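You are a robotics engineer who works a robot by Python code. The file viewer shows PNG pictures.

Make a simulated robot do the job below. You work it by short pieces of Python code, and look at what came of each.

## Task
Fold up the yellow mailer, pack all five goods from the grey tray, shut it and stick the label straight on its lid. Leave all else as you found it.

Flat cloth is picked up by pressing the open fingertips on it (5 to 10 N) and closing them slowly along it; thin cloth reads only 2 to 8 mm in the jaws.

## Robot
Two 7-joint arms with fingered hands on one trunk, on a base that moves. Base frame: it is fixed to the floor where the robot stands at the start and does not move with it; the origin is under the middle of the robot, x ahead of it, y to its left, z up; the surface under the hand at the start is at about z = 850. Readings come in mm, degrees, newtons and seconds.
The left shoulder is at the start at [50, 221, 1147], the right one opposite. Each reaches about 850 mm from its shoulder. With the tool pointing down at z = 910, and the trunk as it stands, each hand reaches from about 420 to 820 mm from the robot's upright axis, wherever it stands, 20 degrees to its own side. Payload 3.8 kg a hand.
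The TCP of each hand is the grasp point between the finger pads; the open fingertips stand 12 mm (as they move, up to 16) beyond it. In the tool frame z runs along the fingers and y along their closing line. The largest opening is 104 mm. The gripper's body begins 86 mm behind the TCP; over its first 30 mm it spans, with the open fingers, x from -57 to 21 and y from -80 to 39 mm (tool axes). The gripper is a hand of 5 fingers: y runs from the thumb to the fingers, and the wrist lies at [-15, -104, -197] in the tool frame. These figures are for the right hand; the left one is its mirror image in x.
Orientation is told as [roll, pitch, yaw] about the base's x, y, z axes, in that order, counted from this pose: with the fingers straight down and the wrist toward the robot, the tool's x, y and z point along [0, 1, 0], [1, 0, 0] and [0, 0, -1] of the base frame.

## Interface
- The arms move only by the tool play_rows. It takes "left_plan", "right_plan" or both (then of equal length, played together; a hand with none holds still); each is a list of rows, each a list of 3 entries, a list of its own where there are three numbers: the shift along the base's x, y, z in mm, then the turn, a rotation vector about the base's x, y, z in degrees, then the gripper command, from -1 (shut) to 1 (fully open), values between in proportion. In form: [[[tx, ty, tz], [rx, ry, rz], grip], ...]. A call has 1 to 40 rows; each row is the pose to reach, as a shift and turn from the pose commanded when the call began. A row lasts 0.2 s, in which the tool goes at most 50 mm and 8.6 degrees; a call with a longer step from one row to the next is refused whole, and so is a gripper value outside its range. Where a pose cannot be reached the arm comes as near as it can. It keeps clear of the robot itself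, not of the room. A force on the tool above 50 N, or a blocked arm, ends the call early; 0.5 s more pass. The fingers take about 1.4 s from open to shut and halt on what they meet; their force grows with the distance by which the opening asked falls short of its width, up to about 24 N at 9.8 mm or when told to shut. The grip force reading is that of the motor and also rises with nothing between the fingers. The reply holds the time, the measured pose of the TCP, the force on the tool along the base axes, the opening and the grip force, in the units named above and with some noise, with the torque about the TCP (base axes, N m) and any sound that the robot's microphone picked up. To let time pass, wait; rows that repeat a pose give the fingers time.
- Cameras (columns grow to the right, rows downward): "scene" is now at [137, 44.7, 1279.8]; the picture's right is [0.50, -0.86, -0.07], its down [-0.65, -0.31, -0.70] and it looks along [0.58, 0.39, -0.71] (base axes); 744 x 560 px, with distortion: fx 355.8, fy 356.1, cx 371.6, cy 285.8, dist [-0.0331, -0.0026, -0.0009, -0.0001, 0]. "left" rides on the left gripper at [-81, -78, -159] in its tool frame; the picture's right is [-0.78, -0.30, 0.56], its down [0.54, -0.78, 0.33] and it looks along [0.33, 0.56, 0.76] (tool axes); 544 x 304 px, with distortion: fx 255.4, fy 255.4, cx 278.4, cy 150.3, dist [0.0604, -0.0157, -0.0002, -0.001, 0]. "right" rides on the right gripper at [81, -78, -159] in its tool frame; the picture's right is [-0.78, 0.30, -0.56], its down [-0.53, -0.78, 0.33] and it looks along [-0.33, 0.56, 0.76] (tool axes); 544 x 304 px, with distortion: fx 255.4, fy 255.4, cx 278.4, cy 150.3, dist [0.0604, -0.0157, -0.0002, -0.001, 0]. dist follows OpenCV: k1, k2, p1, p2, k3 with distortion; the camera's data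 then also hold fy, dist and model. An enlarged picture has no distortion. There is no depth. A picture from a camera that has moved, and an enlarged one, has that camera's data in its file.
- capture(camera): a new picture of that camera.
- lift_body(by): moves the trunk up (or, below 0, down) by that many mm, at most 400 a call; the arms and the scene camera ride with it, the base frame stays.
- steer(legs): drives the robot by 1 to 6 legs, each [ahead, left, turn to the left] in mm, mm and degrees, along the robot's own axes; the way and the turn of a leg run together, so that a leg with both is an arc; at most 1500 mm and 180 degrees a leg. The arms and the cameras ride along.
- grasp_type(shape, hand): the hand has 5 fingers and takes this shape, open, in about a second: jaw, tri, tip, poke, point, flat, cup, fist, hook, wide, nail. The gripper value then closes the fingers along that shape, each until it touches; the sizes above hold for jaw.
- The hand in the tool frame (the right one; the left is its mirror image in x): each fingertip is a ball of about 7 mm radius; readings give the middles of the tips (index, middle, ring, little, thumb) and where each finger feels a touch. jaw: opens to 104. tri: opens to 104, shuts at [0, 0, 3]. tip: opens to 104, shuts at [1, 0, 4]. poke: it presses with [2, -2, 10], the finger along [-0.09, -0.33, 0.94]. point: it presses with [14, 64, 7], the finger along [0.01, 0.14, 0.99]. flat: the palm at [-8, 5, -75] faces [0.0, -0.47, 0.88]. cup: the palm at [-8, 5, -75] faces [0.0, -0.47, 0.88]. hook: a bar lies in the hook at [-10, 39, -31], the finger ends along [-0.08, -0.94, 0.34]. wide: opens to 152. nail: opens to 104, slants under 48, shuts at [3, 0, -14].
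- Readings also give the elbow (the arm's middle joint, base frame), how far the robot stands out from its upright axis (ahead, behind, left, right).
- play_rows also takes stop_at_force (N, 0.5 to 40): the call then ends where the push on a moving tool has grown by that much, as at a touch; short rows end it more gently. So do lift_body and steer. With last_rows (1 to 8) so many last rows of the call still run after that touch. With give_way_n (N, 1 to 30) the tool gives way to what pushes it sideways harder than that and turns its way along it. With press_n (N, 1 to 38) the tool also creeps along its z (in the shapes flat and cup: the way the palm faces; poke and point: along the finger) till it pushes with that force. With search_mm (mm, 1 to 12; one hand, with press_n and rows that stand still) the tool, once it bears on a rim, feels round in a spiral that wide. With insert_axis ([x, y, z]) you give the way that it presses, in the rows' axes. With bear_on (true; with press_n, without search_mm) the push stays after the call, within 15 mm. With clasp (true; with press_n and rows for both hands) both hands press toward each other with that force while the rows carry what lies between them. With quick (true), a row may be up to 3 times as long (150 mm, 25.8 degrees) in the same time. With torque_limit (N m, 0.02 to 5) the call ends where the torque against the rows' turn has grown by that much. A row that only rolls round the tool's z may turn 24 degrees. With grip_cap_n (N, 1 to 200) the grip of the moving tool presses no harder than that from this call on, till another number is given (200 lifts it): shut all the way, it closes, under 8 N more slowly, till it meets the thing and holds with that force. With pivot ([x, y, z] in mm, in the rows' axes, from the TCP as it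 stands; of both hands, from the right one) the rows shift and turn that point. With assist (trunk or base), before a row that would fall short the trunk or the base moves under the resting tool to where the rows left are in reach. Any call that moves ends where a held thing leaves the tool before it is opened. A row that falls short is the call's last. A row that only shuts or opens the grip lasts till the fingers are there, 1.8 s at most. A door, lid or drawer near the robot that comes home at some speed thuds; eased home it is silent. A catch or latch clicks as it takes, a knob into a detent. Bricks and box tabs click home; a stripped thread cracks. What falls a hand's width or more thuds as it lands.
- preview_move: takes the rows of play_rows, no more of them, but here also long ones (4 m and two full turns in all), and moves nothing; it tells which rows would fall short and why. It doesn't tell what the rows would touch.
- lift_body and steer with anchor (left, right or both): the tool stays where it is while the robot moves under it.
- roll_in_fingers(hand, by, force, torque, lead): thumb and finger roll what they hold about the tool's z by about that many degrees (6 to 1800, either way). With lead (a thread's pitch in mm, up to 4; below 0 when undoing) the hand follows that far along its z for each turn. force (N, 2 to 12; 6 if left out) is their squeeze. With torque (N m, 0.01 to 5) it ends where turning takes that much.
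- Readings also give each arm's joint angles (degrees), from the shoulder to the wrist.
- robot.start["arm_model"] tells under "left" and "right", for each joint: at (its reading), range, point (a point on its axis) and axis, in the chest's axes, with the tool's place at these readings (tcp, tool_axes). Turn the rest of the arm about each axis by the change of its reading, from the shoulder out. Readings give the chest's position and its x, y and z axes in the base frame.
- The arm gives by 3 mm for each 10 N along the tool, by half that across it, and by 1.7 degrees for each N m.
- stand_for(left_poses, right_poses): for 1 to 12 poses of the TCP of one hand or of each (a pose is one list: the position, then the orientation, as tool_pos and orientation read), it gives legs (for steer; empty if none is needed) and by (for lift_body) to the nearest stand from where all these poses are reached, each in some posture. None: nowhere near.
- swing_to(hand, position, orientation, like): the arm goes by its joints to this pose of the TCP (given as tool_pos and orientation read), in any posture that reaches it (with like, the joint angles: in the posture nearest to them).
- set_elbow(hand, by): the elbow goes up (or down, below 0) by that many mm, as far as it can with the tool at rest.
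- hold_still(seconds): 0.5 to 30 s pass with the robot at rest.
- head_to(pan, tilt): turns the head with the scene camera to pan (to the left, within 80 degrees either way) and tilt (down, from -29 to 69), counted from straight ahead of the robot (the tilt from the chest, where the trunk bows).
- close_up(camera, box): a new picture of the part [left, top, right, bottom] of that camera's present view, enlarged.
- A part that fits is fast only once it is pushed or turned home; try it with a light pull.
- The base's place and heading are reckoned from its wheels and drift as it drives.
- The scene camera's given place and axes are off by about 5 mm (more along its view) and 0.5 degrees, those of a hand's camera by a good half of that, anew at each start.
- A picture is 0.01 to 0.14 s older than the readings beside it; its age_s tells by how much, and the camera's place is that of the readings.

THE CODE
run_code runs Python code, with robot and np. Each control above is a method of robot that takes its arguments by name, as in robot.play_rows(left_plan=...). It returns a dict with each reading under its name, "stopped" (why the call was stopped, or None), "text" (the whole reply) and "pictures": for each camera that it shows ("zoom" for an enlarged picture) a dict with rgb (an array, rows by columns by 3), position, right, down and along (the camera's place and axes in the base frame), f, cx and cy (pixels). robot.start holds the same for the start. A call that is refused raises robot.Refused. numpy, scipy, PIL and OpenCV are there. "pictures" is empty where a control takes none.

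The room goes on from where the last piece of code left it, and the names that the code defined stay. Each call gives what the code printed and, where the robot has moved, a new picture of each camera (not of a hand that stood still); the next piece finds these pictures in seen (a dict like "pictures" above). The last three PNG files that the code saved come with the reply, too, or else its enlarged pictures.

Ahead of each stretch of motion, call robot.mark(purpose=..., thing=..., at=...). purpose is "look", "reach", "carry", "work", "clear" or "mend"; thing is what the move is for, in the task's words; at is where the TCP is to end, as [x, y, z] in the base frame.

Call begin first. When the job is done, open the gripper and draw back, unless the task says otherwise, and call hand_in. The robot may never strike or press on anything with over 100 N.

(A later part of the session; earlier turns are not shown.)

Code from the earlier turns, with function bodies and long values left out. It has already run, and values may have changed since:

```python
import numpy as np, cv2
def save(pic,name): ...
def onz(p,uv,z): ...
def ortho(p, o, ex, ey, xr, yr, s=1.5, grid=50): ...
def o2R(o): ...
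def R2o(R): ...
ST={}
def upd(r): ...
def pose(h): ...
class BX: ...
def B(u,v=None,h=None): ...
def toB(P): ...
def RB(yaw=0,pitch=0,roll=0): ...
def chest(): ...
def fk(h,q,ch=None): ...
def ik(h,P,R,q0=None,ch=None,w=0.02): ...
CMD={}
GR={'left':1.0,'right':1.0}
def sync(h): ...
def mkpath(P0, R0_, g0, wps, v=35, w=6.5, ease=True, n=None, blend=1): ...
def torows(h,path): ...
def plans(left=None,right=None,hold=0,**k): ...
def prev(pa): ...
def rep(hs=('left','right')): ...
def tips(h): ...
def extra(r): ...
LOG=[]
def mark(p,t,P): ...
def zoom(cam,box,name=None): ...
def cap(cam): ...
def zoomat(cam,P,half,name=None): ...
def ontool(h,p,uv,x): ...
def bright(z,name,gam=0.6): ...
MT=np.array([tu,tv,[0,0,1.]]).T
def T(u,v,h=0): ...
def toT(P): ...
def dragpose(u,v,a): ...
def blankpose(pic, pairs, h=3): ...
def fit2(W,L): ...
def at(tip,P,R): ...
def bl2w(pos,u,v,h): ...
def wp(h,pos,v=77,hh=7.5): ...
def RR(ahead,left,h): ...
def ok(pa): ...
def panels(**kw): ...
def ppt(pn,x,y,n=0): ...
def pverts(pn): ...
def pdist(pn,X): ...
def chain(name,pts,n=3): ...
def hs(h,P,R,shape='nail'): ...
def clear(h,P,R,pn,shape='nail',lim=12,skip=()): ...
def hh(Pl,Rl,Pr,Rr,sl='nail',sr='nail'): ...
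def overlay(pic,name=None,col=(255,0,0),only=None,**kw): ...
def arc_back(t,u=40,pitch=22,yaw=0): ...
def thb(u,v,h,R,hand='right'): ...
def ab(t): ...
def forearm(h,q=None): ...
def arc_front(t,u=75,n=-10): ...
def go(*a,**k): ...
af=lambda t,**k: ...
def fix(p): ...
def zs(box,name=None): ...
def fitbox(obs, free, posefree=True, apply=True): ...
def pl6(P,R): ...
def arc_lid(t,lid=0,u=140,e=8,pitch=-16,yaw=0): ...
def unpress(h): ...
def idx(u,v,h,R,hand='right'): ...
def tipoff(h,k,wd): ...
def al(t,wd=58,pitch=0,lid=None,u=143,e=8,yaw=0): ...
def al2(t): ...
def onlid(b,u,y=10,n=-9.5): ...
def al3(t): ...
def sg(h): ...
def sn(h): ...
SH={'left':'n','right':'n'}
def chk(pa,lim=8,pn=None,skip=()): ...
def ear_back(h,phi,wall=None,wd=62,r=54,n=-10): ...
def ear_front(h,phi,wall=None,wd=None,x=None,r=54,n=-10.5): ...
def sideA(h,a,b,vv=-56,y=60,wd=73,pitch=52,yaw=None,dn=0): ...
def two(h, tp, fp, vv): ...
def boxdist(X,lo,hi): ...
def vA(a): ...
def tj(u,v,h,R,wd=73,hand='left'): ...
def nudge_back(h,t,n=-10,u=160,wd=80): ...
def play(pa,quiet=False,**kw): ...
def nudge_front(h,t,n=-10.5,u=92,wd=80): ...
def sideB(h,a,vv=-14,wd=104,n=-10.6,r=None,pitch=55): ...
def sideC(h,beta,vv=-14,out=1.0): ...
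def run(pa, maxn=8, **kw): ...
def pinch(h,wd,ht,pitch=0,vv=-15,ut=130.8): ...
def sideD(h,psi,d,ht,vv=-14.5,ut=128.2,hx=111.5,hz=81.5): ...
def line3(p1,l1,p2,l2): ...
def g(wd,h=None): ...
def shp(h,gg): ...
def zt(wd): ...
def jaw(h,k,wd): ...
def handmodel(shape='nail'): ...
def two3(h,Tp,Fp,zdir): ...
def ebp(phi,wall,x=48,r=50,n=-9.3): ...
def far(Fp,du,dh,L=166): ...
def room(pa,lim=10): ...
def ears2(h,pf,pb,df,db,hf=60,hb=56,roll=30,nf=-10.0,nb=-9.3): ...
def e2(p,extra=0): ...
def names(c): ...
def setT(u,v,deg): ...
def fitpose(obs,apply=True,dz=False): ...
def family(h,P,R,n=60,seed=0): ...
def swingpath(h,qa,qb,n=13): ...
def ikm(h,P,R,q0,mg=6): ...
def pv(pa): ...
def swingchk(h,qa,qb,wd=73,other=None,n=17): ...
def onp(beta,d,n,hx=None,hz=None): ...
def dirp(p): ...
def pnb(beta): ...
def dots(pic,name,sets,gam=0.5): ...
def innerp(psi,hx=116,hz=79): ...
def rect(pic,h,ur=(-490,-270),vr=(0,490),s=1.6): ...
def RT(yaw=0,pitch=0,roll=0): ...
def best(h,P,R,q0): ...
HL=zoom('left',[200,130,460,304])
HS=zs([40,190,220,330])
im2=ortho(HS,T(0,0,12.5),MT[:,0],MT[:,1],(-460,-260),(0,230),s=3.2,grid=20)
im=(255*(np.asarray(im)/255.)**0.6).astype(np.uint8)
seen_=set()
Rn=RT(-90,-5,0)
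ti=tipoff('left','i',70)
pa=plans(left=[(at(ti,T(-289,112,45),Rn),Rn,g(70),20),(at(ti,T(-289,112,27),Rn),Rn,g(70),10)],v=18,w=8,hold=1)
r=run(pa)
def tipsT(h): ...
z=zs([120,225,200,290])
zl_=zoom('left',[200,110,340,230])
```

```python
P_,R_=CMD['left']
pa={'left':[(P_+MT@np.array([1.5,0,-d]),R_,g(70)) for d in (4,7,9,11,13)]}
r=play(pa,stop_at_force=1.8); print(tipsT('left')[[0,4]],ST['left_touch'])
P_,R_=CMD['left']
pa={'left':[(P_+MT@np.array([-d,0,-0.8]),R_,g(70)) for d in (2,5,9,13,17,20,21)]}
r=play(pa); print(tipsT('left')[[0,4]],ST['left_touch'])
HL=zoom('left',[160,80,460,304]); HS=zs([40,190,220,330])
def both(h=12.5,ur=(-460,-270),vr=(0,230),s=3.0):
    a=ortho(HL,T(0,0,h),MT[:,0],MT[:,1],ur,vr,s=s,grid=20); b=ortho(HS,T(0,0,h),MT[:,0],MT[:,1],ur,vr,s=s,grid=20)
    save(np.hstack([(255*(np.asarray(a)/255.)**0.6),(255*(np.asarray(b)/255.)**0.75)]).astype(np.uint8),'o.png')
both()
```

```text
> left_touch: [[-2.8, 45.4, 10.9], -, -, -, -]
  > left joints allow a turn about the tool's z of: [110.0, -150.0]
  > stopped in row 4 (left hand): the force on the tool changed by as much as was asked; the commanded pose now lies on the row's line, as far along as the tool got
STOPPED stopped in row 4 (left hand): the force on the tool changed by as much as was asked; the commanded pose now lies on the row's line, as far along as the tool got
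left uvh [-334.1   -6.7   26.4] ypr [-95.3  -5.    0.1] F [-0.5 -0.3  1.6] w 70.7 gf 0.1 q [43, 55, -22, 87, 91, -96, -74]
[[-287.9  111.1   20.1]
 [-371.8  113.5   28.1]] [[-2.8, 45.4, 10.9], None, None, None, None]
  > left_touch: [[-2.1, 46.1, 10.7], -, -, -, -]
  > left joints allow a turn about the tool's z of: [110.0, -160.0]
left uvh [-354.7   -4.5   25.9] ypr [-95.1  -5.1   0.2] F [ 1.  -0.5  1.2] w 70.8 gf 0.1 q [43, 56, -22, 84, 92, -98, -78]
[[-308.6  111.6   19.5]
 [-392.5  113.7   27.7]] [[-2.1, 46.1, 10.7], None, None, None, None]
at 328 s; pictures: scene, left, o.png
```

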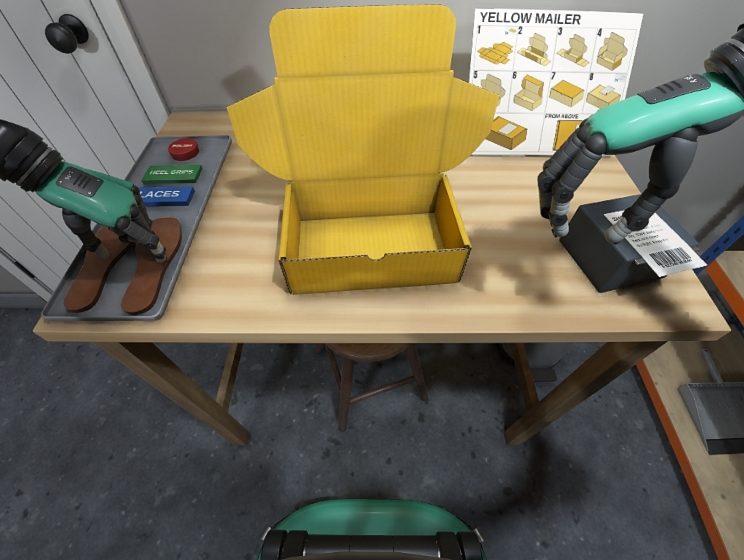

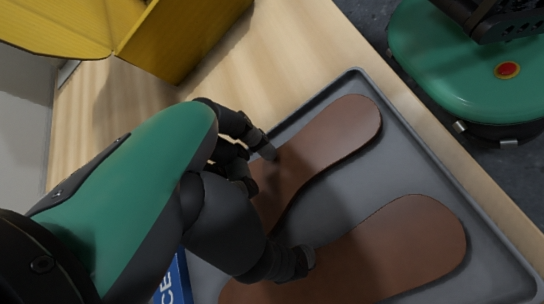

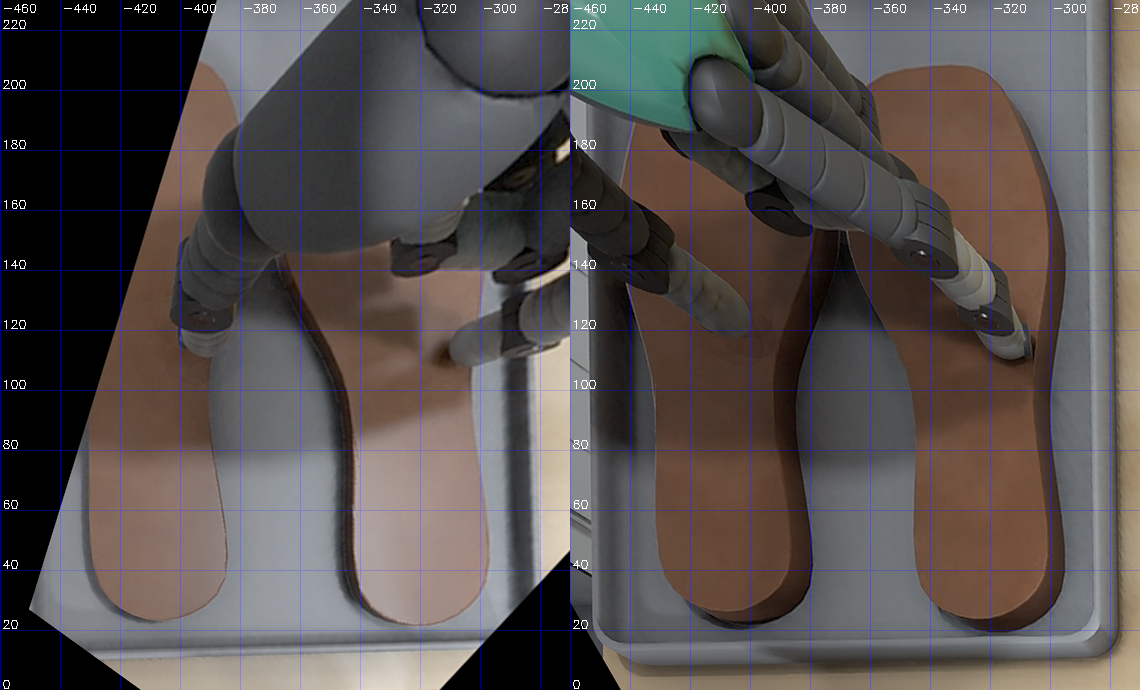

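```python
def nailpose(c,wd,hball,yaw):
    R_=RT(yaw); z_=(tipoff('left','i',wd)[2]+tipoff('left','t',wd)[2])/2
    return (T(c[0],c[1],hball+z_),R_,g(wd))
yw=-83; cN=(-333.3,104)
w0=(at(tipoff('left','i',70),T(-306,111,24),RT(-89,-4,0)),RT(-89,-4,0),g(70),5)
pathL=[w0,nailpose(cN,62,24,yw)+(5,),nailpose(cN,62,15.5,yw)+(4,),nailpose(cN,57,15,yw)+(2.5,),nailpose(cN,52,15,yw)+(2.5,),nailpose(cN,48,15,yw)+(2.5,)]
pa=plans(left=pathL,v=4,w=5,hold=1); print([(round(toT(q[0])[2],1),round((q[2]+1)*52)) for q in pa['left']]); assert ok(pa)
mark('reach','insole',pathL[-1][0])
r=play(pa,stop_at_force=5); print(tipsT('left')[[0,4]],ST['left_touch'])
z=zs([105,235,185,300]); bright(z,'z.png'); zl_=zoom('left',[200,110,380,290]); bright(zl_,'l.png',0.5)
```

```text
[(np.float64(26.9), 70), (np.float64(28.5), 69), (np.float64(26.1), 67), (np.float64(23.8), 65), (np.float64(21.4), 63), (np.float64(18.5), 62), (np.float64(14.7), 62), (np.float64(11.1), 62), (np.float64(8.7), 59), (np.float64(6.3), 56), (np.float64(3.9), 52), (np.float64(1.8), 49), (np.float64(1.0), 48), (np.float64(1.0), 48)]
  > left_touch: [[0.5, 20.9, -2.3], -, -, -, [0.2, -21.1, -2.2]]
  > left joints allow a turn about the tool's z of: [110.0, -150.0]
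  > stopped in row 11 (left hand): the force on the tool changed by as much as was asked; the commanded pose now lies on the row's line, as far along as the tool got
STOPPED stopped in row 11 (left hand): the force on the tool changed by as much as was asked; the commanded pose now lies on the row's line, as far along as the tool got
left uvh [-339.3  -13.6   11.2] ypr [-88.2  -0.3  -0.1] F [0.4 0.4 1.2] w 24.1 gf 9.5 q [35, 57, -18, 87, 95, -90, -72]
[[-307.4  106.7   14.4]
 [-361.2  100.2   14.4]] [[0.5, 20.9, -2.3], None, None, None, [0.2, -21.1, -2.2]]
at 331 s; pictures: scene, left, z.png, l.png
```

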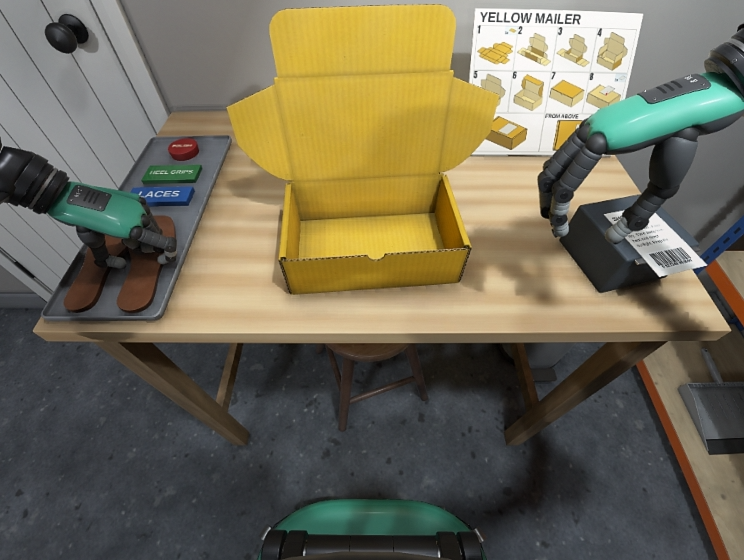

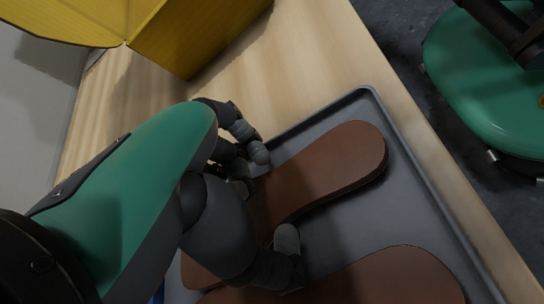

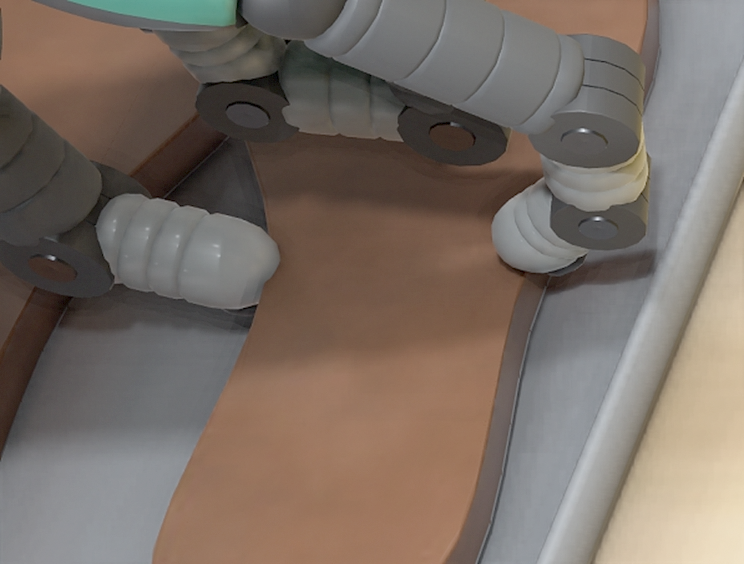

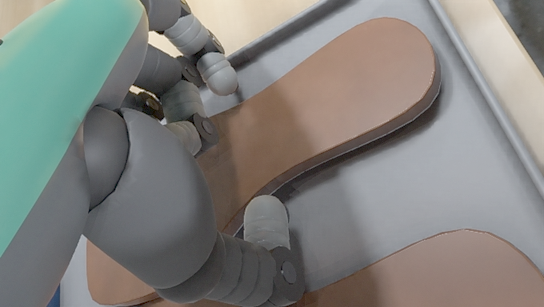

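```python
print(ST['left_fingertips'],toT(CMD['left'][0]),GR['left'],ST['left_wrist_force'],ST['left_wrist_torque'])
z=zs([128,245,172,280]); bright(z,'z.png',0.55); zl_=zoom('left',[262,205,332,262]); bright(zl_,'l.png',0.4); zl_=zoom('left',[236,132,306,182]); bright(zl_,'l2.png',0.4)
```

```text
[[-0.9, 26.5, -3.3], [8.8, -4.1, -56.1], [24.8, -5.8, -62.7], [36.1, -7.4, -69.1], [-0.8, -27.6, -3.1]] [-333.9  104.3   11.2] -0.07692307692307687 [0.5, -0.2, 1.2] [0.0, -0.01, 0.04]
at 331 s; pictures: z.png, l.png, l2.png
```

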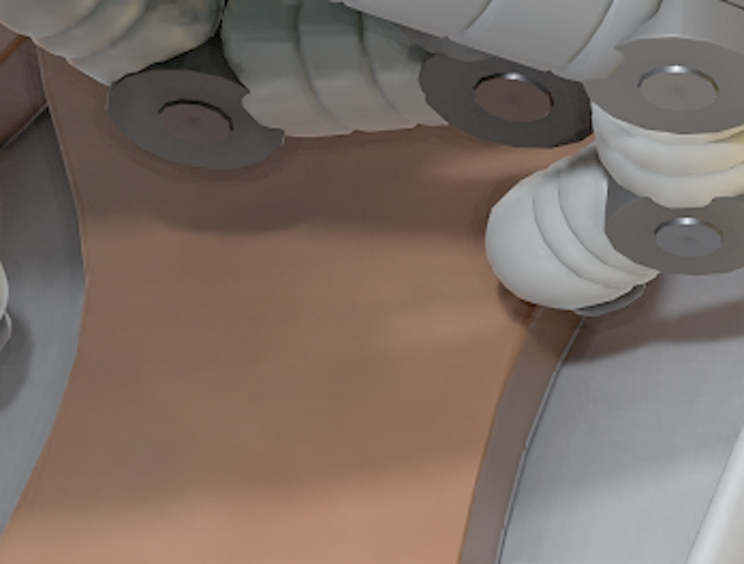

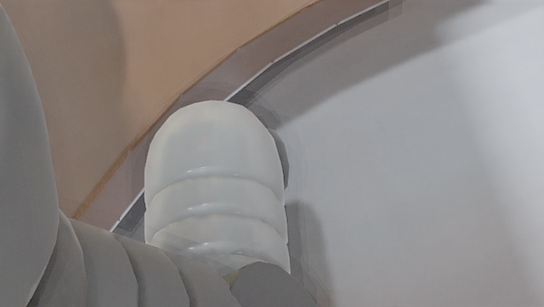

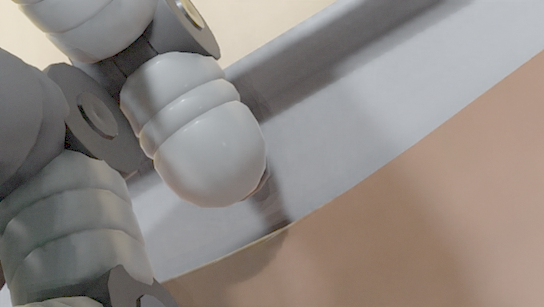

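```python
P_,R_=CMD['left']
pa={'left':[(P_+np.array([0,0,-d]),R_,g(48)) for d in (2,6,10,12.5,14.5,16.5)]}
r=play(pa,stop_at_force=2.5); print(tipsT('left')[[0,4]],ST['left_touch'],ST['left_fingertips'][0],ST['left_fingertips'][4])
z=zs([120,245,180,295]); bright(z,'z.png',0.55); zl_=zoom('left',[220,130,360,270]); bright(zl_,'l.png',0.4)
```

```text
> left_touch: [[-0.1, 48.2, -12.9], -, -, -, -]
  > left joints allow a turn about the tool's z of: [110.0, -150.0]
  > stopped in row 6 (left hand): the force on the tool changed by as much as was asked; the commanded pose now lies on the row's line, as far along as the tool got
STOPPED stopped in row 6 (left hand): the force on the tool changed by as much as was asked; the commanded pose now lies on the row's line, as far along as the tool got
left uvh [-339.3  -13.6   -0.2] ypr [-88.1  -0.1  -0.1] F [-0.4  0.   2.3] w 47.9 gf 0.1 q [34, 56, -18, 87, 95, -89, -74]
[[-303.6  107.    13.4]
 [-365.9   99.7   13.9]] [[-0.1, 48.2, -12.9], None, None, None, None] [-1.1, 30.3, -13.7] [-0.6, -32.4, -14.0]
at 332 s; pictures: scene, left, z.png, l.png
```

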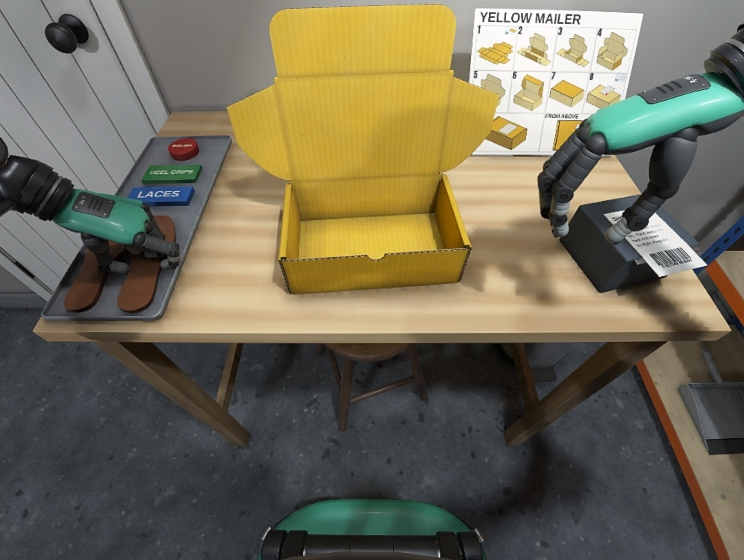

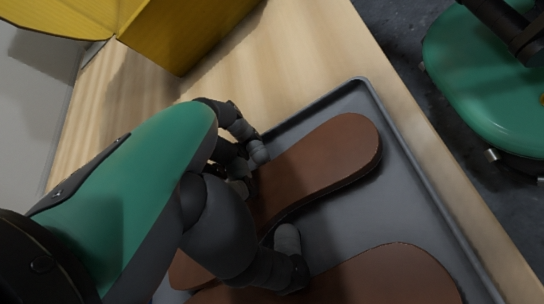

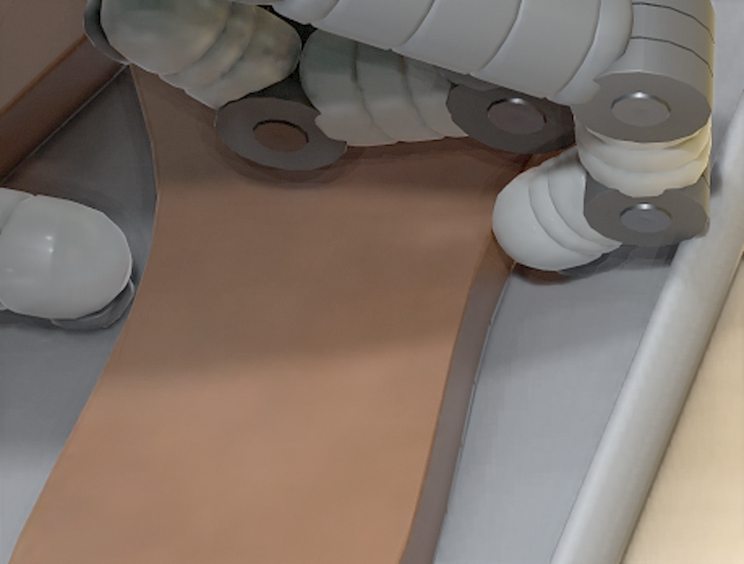

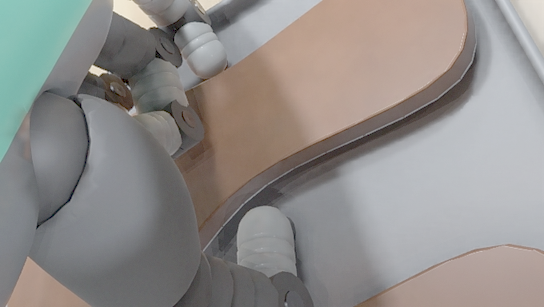

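```python
P_,R_=CMD['left']
pa={'left':[(P_+MT@np.array([-d,0,0]),R_,g(48)) for d in (1.5,3.2,3.2,3.2,3.2)]}
r=play(pa,press_n=3,grip_cap_n=6); print(tipsT('left')[[0,4]],ST['left_touch']); unpress('left'); print(toT(CMD['left'][0]))
z=zs([120,245,180,295]); bright(z,'z.png',0.55)
```

```text
> left_mean force: [0.25, -0.89, 2.69]
  > left_touch: [[-3.0, 28.9, -5.9], -, -, -, [2.1, -57.1, -14.5]]
  > right_mean force: [0.15, -0.13, 0.1]
  > left joints allow a turn about the tool's z of: [110.0, -150.0]
left uvh [-341.9  -12.9   -1.4] ypr [-88.1  -0.1   0. ] F [0.5 0.1 1.8] w 48.6 gf 0.1 q [34, 56, -18, 86, 95, -90, -74]
[[-306.3  107.5   12.2]
 [-368.6  100.2   12.7]] [[-3.0, 28.9, -5.9], None, None, None, [2.1, -57.1, -14.5]]
[-336.5  104.8   -2.4]
at 334 s; pictures: scene, z.png
```

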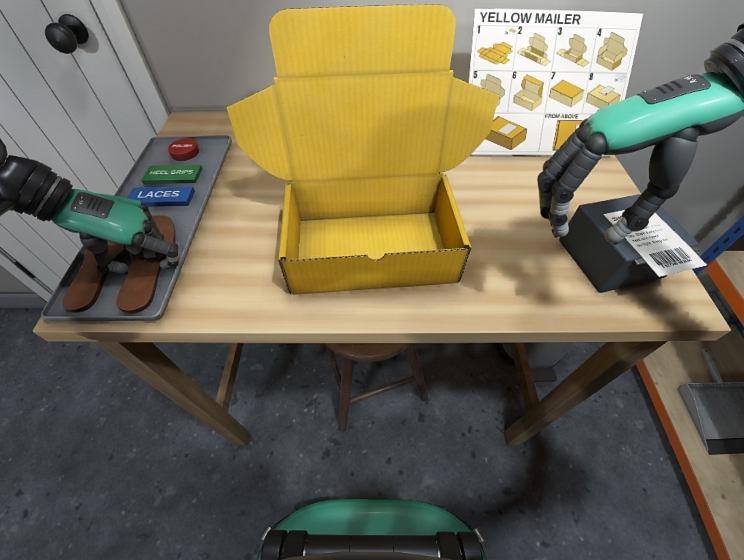

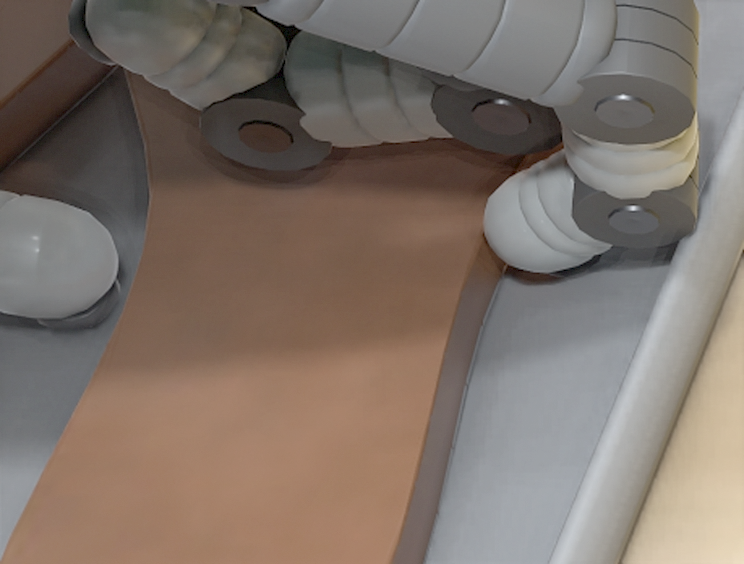

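```python
P_,R_=CMD['left']
mark('carry','insole',B(20,4,0))
r=play({'left':[(P_,R_,-1.0)]*2},press_n=3,grip_cap_n=6); print(tipsT('left')[[0,4]],ST['left_touch'])
unpress('left'); P_,R_=CMD['left']
r=play({'left':[(P_+np.array([0,0,d]),R_,-1.0) for d in (4,10,16,20)]}); print(tipsT('left')[[0,4]],ST['left_touch'])
z=zs([100,200,200,320]); bright(z,'z.png',0.6); zl_=zoom('left',[160,90,420,304]); bright(zl_,'l.png',0.4)
```

```text
> left_mean force: [0.15, -0.91, 2.17]
  > left_touch: [[-1.2, 20.6, -14.6], -, -, -, [0.0, -21.6, -14.7]]
  > right_mean force: [-0.05, -0.22, 0.1]
  > left joints allow a turn about the tool's z of: [110.0, -150.0]
left uvh [-342.7  -13.4   -2.6] ypr [-88.1  -0.2  -0.1] F [ 0.1 -0.1 -0.4] w 39.8 gf 4.6 q [34, 56, -18, 86, 95, -90, -74]
[[-311.6  105.3   12.3]
 [-364.    99.3   12.6]] [[-1.2, 20.6, -14.6], None, None, None, [0.0, -21.6, -14.7]]
  > left_touch: [[-0.7, 21.1, -14.3], -, -, -, [-1.3, -21.0, -14.3]]
  > left joints allow a turn about the tool's z of: [110.0, -150.0]
left uvh [-343.   -12.1   18.7] ypr [-88.1  -0.2  -0.1] F [-0.5 -0.3 -1.1] w 37.4 gf 3.0 q [35, 57, -17, 87, 95, -91, -72]
[[-311.1  106.7   32.7]
 [-364.4   99.8   33.5]] [[-0.7, 21.1, -14.3], None, None, None, [-1.3, -21.0, -14.3]]
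at 336 s; pictures: scene, left, z.png, l.png
```

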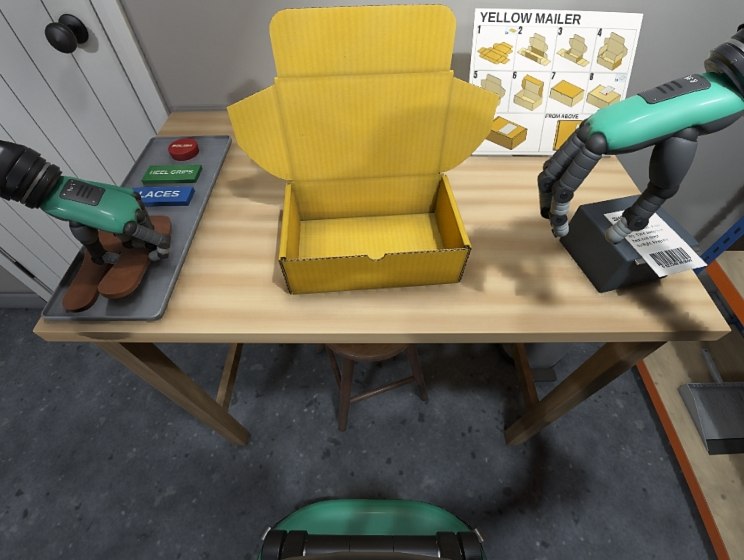

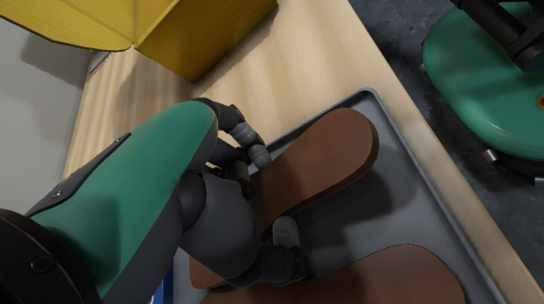

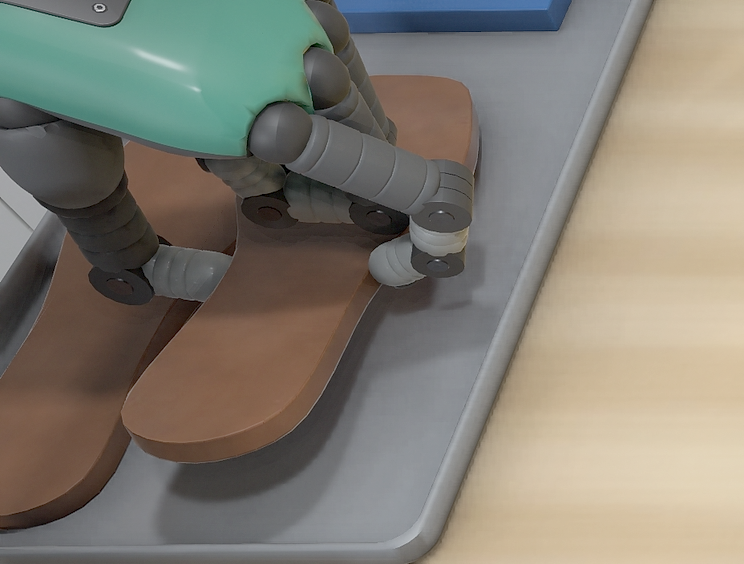

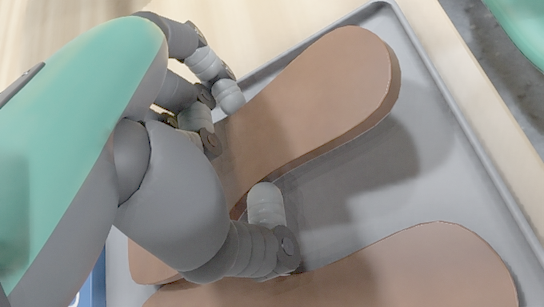

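```python
P_,R_=CMD['left']; c0=toT(P_); print(c0)
pathL=[(T(c0[0],c0[1]+dv,h_-14),R_,-1.,v_) for dv,h_,v_ in [(10,58,12),(28,84,14),(52,104,14),(62,130,14)]]
pa=plans(left=pathL,v=14,w=7); print(len(pa['left'])); assert ok(pa)
r=play(pa,grip_cap_n=7); print(tipsT('left')[[0,4]],ST['left_touch'],ST['left_fingertips'][0],ST['left_fingertips'][4])
z=zs([40,100,220,290]); bright(z,'z.png',0.6); HS=z; HL=cap('left')
```

```text
[-337.2  104.2   17.6]
11
  > left_touch: [[-0.8, 21.4, -13.9], -, -, -, [-1.2, -20.4, -14.1]]
  > left joints allow a turn about the tool's z of: [90.0, -240.0]
left uvh [-337.8   47.8  114.4] ypr [-88.1  -0.2  -0.1] F [-0.2  0.5 -0.3] w 37.4 gf 3.1 q [61, 48, -23, 72, 90, -104, -69]
[[-311.4  166.8  128.4]
 [-364.6  160.   129.2]] [[-0.8, 21.4, -13.9], None, None, None, [-1.2, -20.4, -14.1]] [-2.1, 26.5, -14.1] [-2.3, -27.2, -14.7]
at 339 s; pictures: scene, left, z.png
```

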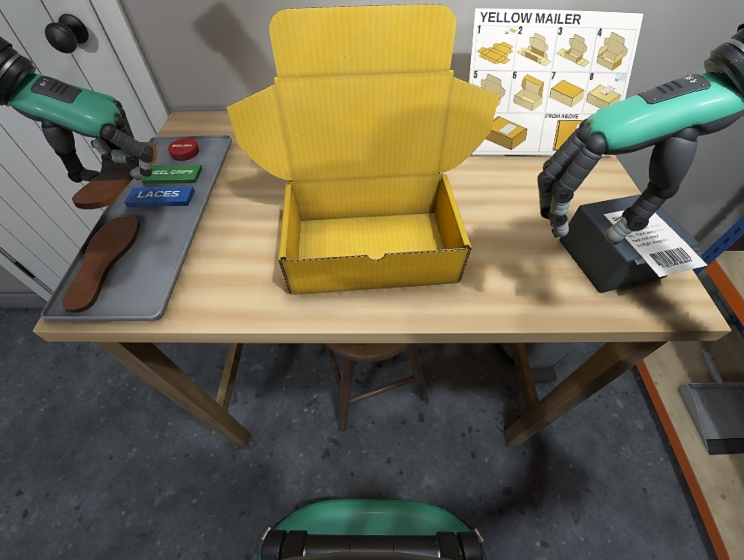

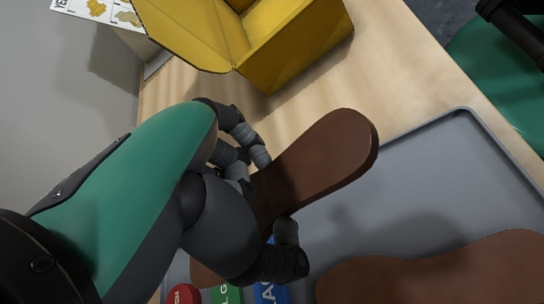

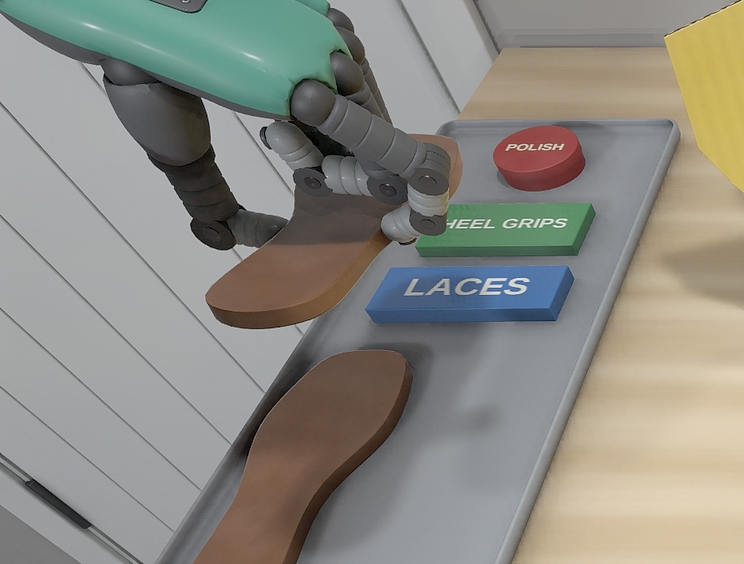

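```python
def inhand(al,name='o.png',xr=(-100,120),yr=(-50,50)):
    P_,R_=pose('left'); o=P_+R_@np.array([-1.5,0,-14.7]); a=np.radians(al)
    ex=R_@np.array([np.cos(a),0,np.sin(a)]); ey=R_@np.array([0,1.,0])
    ims=[ortho(p_,o,ex,ey,xr,yr,s=3.2,grid=20) for p_ in (HL,HS)]
    save(np.vstack([255*(np.asarray(i)/255.)**0.55 for i in ims]).astype(np.uint8),name)
inhand(8,'o1.png'); inhand(14,'o2.png')
```

```text
at 339 s; pictures: o1.png, o2.png
```

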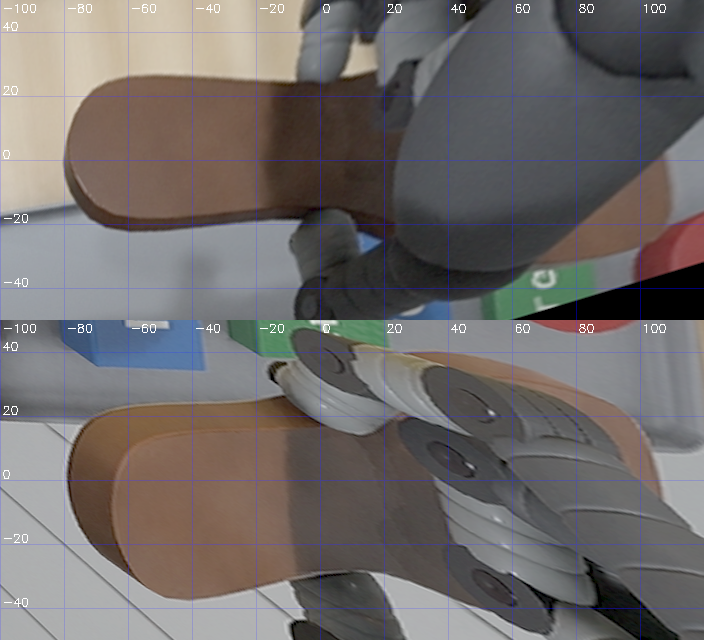

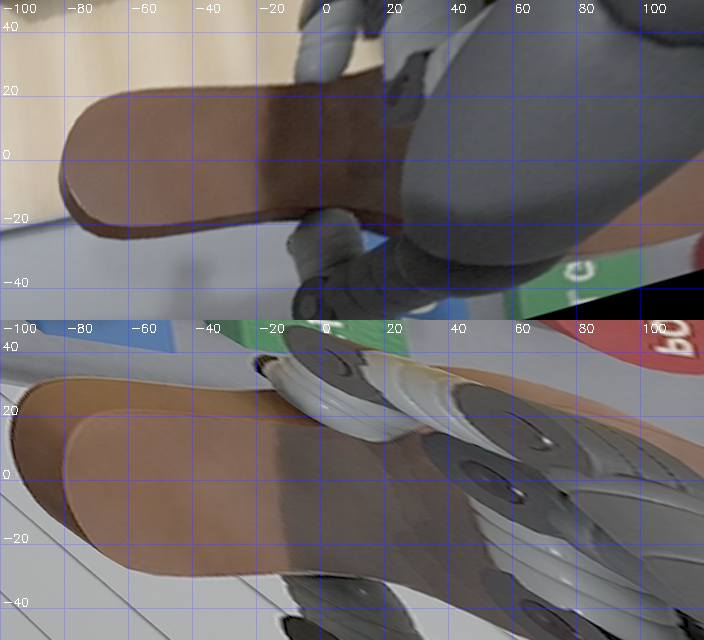

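```python
Rpl=RB(0,0,0)
pathL=[(T(-300,135,124),RT(-72),-1.,14),(T(-200,105,126),RT(-45),-1.,22),(B(-50,-8,126),RB(-10,0,0),-1.,22),(B(4,2,118),Rpl,-1.,16),(B(10,3,90),Rpl,-1.,14),(B(10,3,8),Rpl,-1.,14)]
pa=plans(left=pathL,v=20,w=6); print(len(pa['left'])); assert ok(pa); chk(pa,lim=15)
for P_,R_,_ in pa['left'][::3]: print(toB(P_+R_@np.array([104,0,18.])).round(),end=' ')
mark('carry','insole',B(10,3,-4))
r=play(pa)
if not r['stopped']:
    pa=plans(left=[(B(10,3,-9),Rpl,-1.,3)],v=3,w=6); r=play(pa,stop_at_force=2.5); print(tips('left')[[0,4]],ST['left_touch'])
z=zs([270,170,480,300]); bright(z,'z.png',0.7)
```

```text
29
29 rows; near: {('l', 'itip', 'base'): (12.5, 28), ('l', 'ttip', 'base'): (12.0, 28)} hands (31, 'cam', 'fin', 26)
[-339.  149.   99.] [-327.  119.  105.] [-298.   85.  107.] [-262.   52.  108.] [-216.   35.  108.] [-163.   14.  108.] [-117.    5.  103.] [-95.   3.  75.] [-94.   3.  34.] [-94.   3.  -6.]   > left_touch: [[-0.7, 20.5, -13.8], -, -, -, [0.3, -20.5, -15.1]]
  > left joints allow a turn about the tool's z of: [170.0, -120.0]
left uvh [10.7  6.5  6.4] ypr [-0.1  0.1  0. ] F [ 0.   0.4 -0.2] w 38.0 gf 3.0 q [55, 17, -60, 102, 15, -95, 64]
  > left_touch: [[-2.8, 21.9, -12.1], -, -, -, [-1.2, -20.7, -14.2]]
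  > left joints allow a turn about the tool's z of: [170.0, -40.0]
  > stopped in row 7 (left hand): the force on the tool changed by as much as was asked; the commanded pose now lies on the row's line, as far along as the tool got
STOPPED stopped in row 7 (left hand): the force on the tool changed by as much as was asked; the commanded pose now lies on the row's line, as far along as the tool got
left uvh [ 8.7  3.  -3.4] ypr [ 0.   0.2 -0.1] F [-0.9  1.3  2.1] w 37.3 gf 4.0 q [54, 17, -60, 102, 14, -94, 65]
[[ 10.5  29.   10.2]
 [ 11.2 -24.5  12. ]] [[-2.8, 21.9, -12.1], None, None, None, [-1.2, -20.7, -14.2]]
at 347 s; pictures: scene, left, z.png
```

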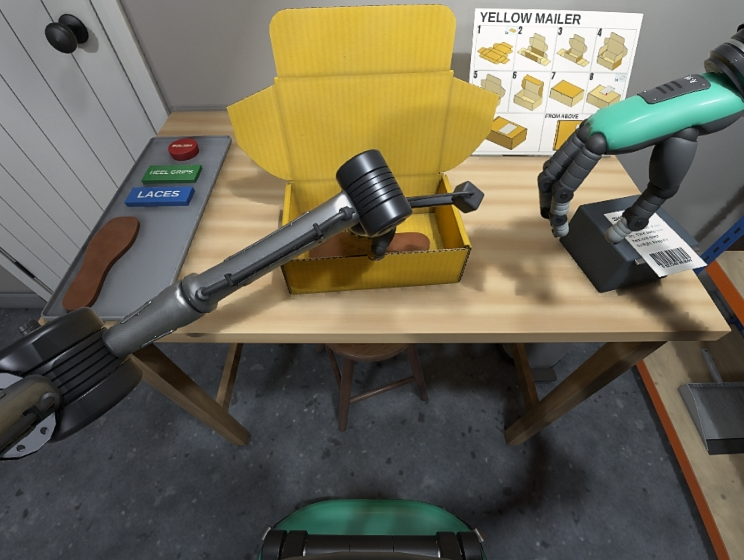

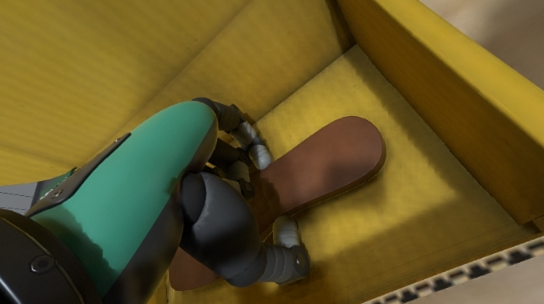

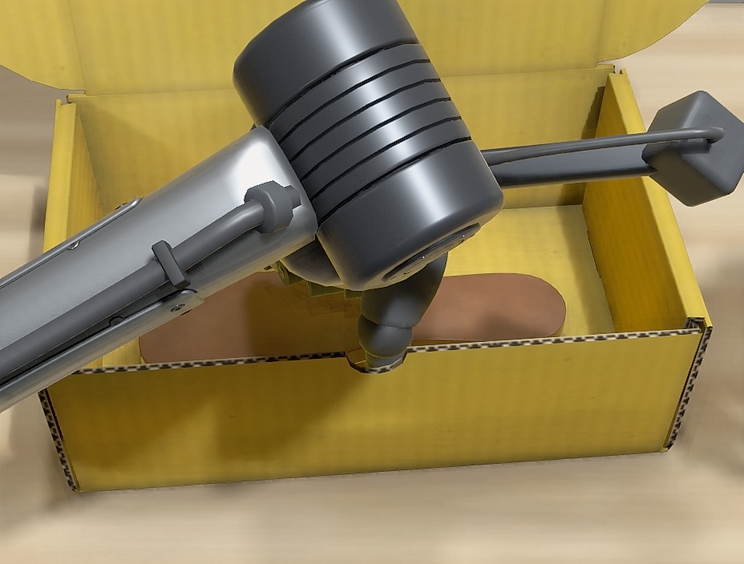

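```python
TA=zs([110,130,235,220]); bright(TA,'ta.png',0.75)
TB=zs([45,205,165,320]); 
a=ortho(TB,T(0,0,12.7),MT[:,0],MT[:,1],(-470,-360),(0,230),s=3.2,grid=20)
save((255*(np.asarray(a)/255.)**0.7).astype(np.uint8),'o.png')
```

```text
at 347 s; pictures: ta.png, o.png
```

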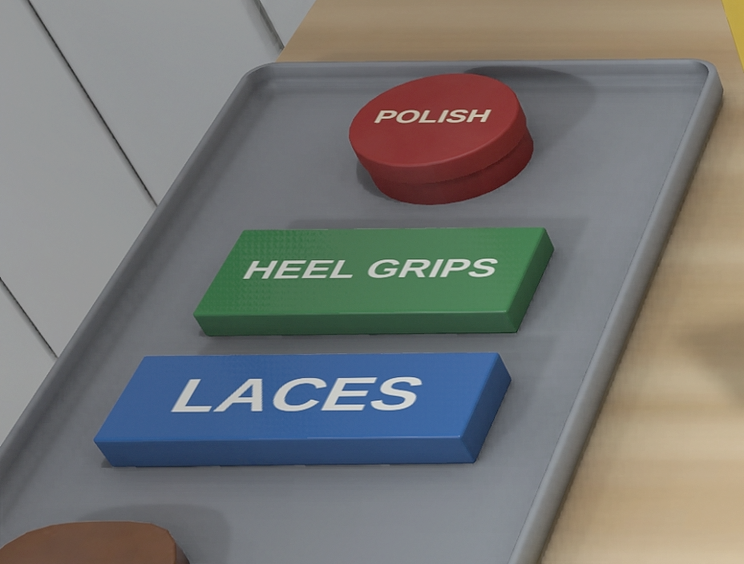

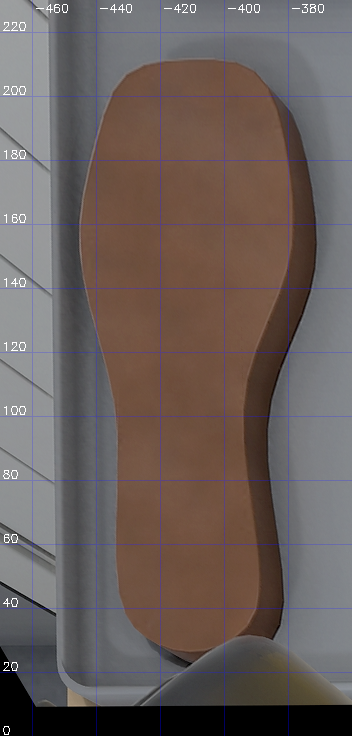

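```python
def corners(pic,pts,h): return [toT(onz(pic,p_,850+h)).round(1)[:2].tolist() for p_ in pts]
print('blue bottom',corners(TA,[(114,466),(473,463),(512,378)],4.6),'green bottom',corners(TA,[(209,335),(516,332),(554,249)],4.6))
for h in (15,17,19): print(h,'blue top',corners(TA,[(94,440),(460,437),(499,352),(145,356)],h),'green top',corners(TA,[(193,315),(506,311),(546,227),(244,230)],h))
P_,R_=CMD['left']
mark('clear','insole',P_+[0,0,100])
Rn=RT(-90); tt=tipoff('left','t',70)
pa=plans(left=[(P_+[0,0,0.5],R_,g(48),1),(P_+[0,0,1.0],R_,g(48),0.25),(P_+[0,0,20],R_,g(48),9),(B(0,0,100),R_,g(48),28),(B(-120,-20,112),RB(-30),g(60),34),(T(-330,112,90),RT(-78),g(70),34),(at(tt,T(-443.3,116,50),Rn),Rn,g(70),26),(at(tt,T(-443.3,116,26),Rn),Rn,g(70),12)],v=25,w=8.3)
print(len(pa['left']),[round((q[2]+1)*52) for q in pa['left'][:8]]); assert ok(pa); chk(pa,lim=8)
mark('reach','second insole',pa['left'][-1][0])
r=run(pa); print(tipsT('left')[[0,4]])
HL=zoom('left',[160,80,460,304]); HS=zs([30,190,210,330]); both(12.7,ur=(-480,-340))
z=zs([270,170,480,300]); bright(z,'z.png',0.7)
```

```text
blue bottom [[-425.8, 244.4], [-317.2, 246.4], [-317.4, 286.2]] green bottom [[-421.3, 306.9], [-323.0, 309.0], [-323.4, 352.7]]
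15 blue top [[-425.7, 244.0], [-316.6, 246.0], [-317.1, 285.7], [-426.4, 283.1]] green top [[-419.5, 303.3], [-321.0, 306.0], [-321.2, 350.0], [-420.2, 347.8]]
17 blue top [[-423.6, 241.7], [-315.0, 243.7], [-315.5, 283.2], [-424.3, 280.6]] green top [[-417.4, 300.7], [-319.4, 303.3], [-319.6, 347.1], [-418.1, 344.9]]
19 blue top [[-421.4, 239.3], [-313.4, 241.3], [-313.9, 280.6], [-422.2, 278.1]] green top [[-415.3, 298.1], [-317.8, 300.7], [-318.0, 344.3], [-416.0, 342.1]]
27 [6, 22, 40, 48, 48, 48, 48, 48]
27 rows; near: {('l', 'itip', 'base'): (1.3, 0), ('l', 'idx', 'base'): (4.2, 0), ('l', 'ttip', 'base'): (0.7, 0), ('l', 'thb', 'base'): (4.3, 0), ('l', 'idx', 'b'): (3.6, 3), ('l', 'idx', 'lid'): (7.1, 8)} hands (33, 'cam', 'fin', 7)
  > left joints allow a turn about the tool's z of: [90.0, -250.0]
left uvh [-401.3    3.4   26.8] ypr [-95.   -0.1   0. ] F [ 0.4  0.4 -0.1] w 70.6 gf 0.1 q [46, 56, -22, 71, 96, -101, -87]
[[-354.3  116.6   23.9]
 [-440.2  116.    24.9]]
at 353 s; pictures: scene, left, o.png, z.png
```

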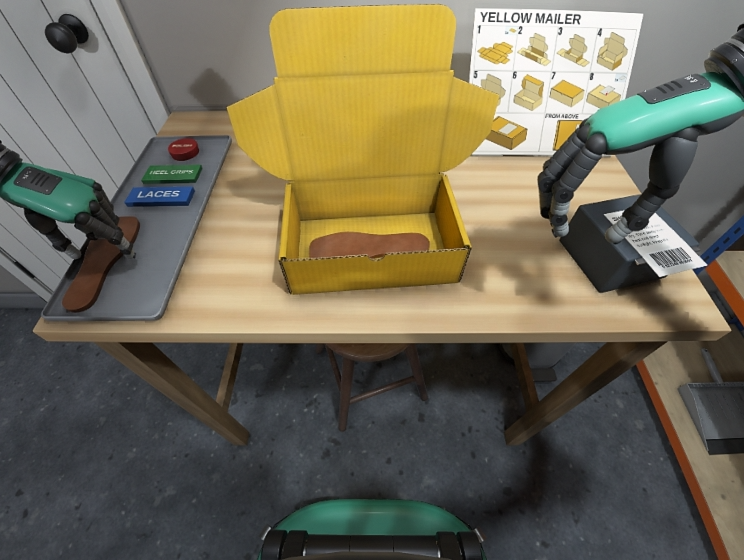

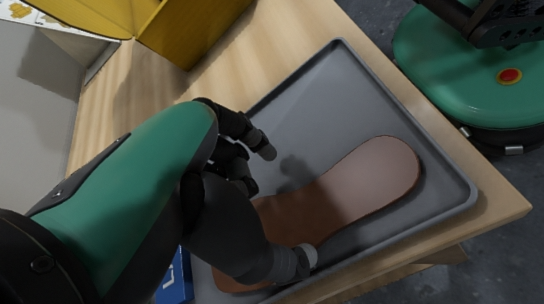

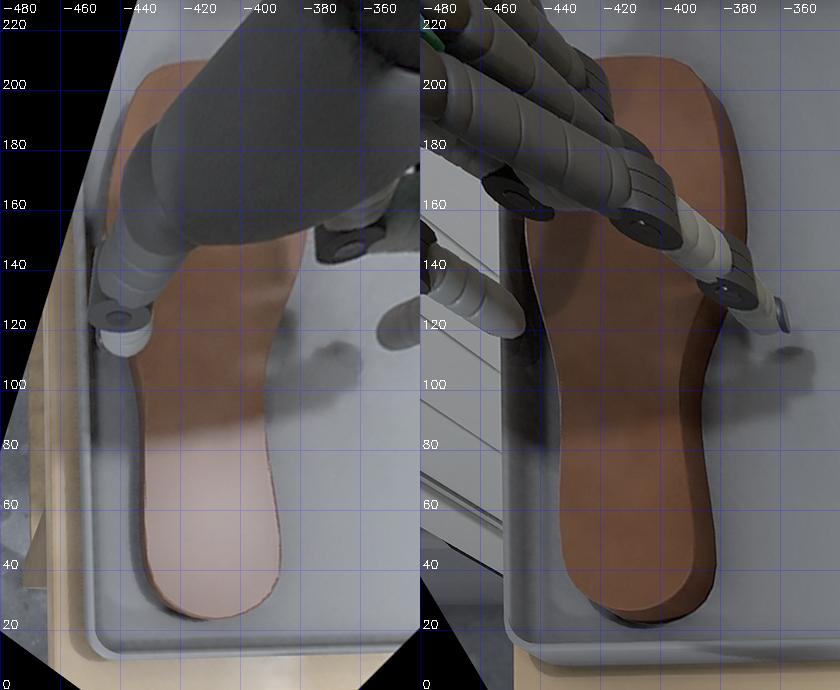

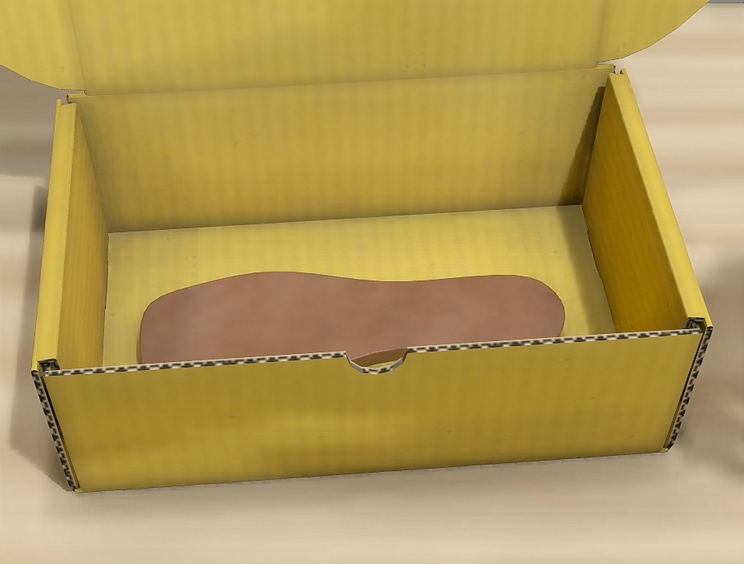

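```python
P_,R_=CMD['left']; D=lambda du,dv,dh: P_+MT@np.array([du,dv,dh])
pa={'left':[(D(-1.8,-3,-dh),R_,g(70)) for dh in (2,5,7.5,9)]}
r=play(pa,stop_at_force=3); print(tipsT('left')[[0,4]],ST['left_touch'])
P_,R_=CMD['left']
pa={'left':[(D(du,0,0),R_,g(70)) for du in (3,8,14,19,22)]}
r=play(pa); print(tipsT('left')[[0,4]],ST['left_touch'])
HL=zoom('left',[160,80,460,304]); HS=zs([30,190,210,330]); both(12.7,ur=(-480,-340))
```

```text
> left joints allow a turn about the tool's z of: [90.0, -250.0]
left uvh [-405.2    2.2   18.4] ypr [-95.   -0.    0.1] F [0.2 0.2 1. ] w 70.6 gf 0.2 q [45, 56, -22, 71, 96, -100, -88]
[[-358.   115.1   15.6]
 [-443.9  114.4   16.4]] [[-2.8, 21.9, -12.1], None, None, None, [-1.2, -20.7, -14.2]]
  > left joints allow a turn about the tool's z of: [100.0, -250.0]
left uvh [-381.6    0.1   18.5] ypr [-95.   -0.1   0.1] F [-0.1 -0.6 -0.2] w 70.6 gf 0.0 q [44, 56, -21, 75, 96, -98, -85]
[[-334.3  115.1   15.6]
 [-420.2  114.5   16.6]] [[-2.8, 21.9, -12.1], None, None, None, [-1.2, -20.7, -14.2]]
at 356 s; pictures: scene, left, o.png
```

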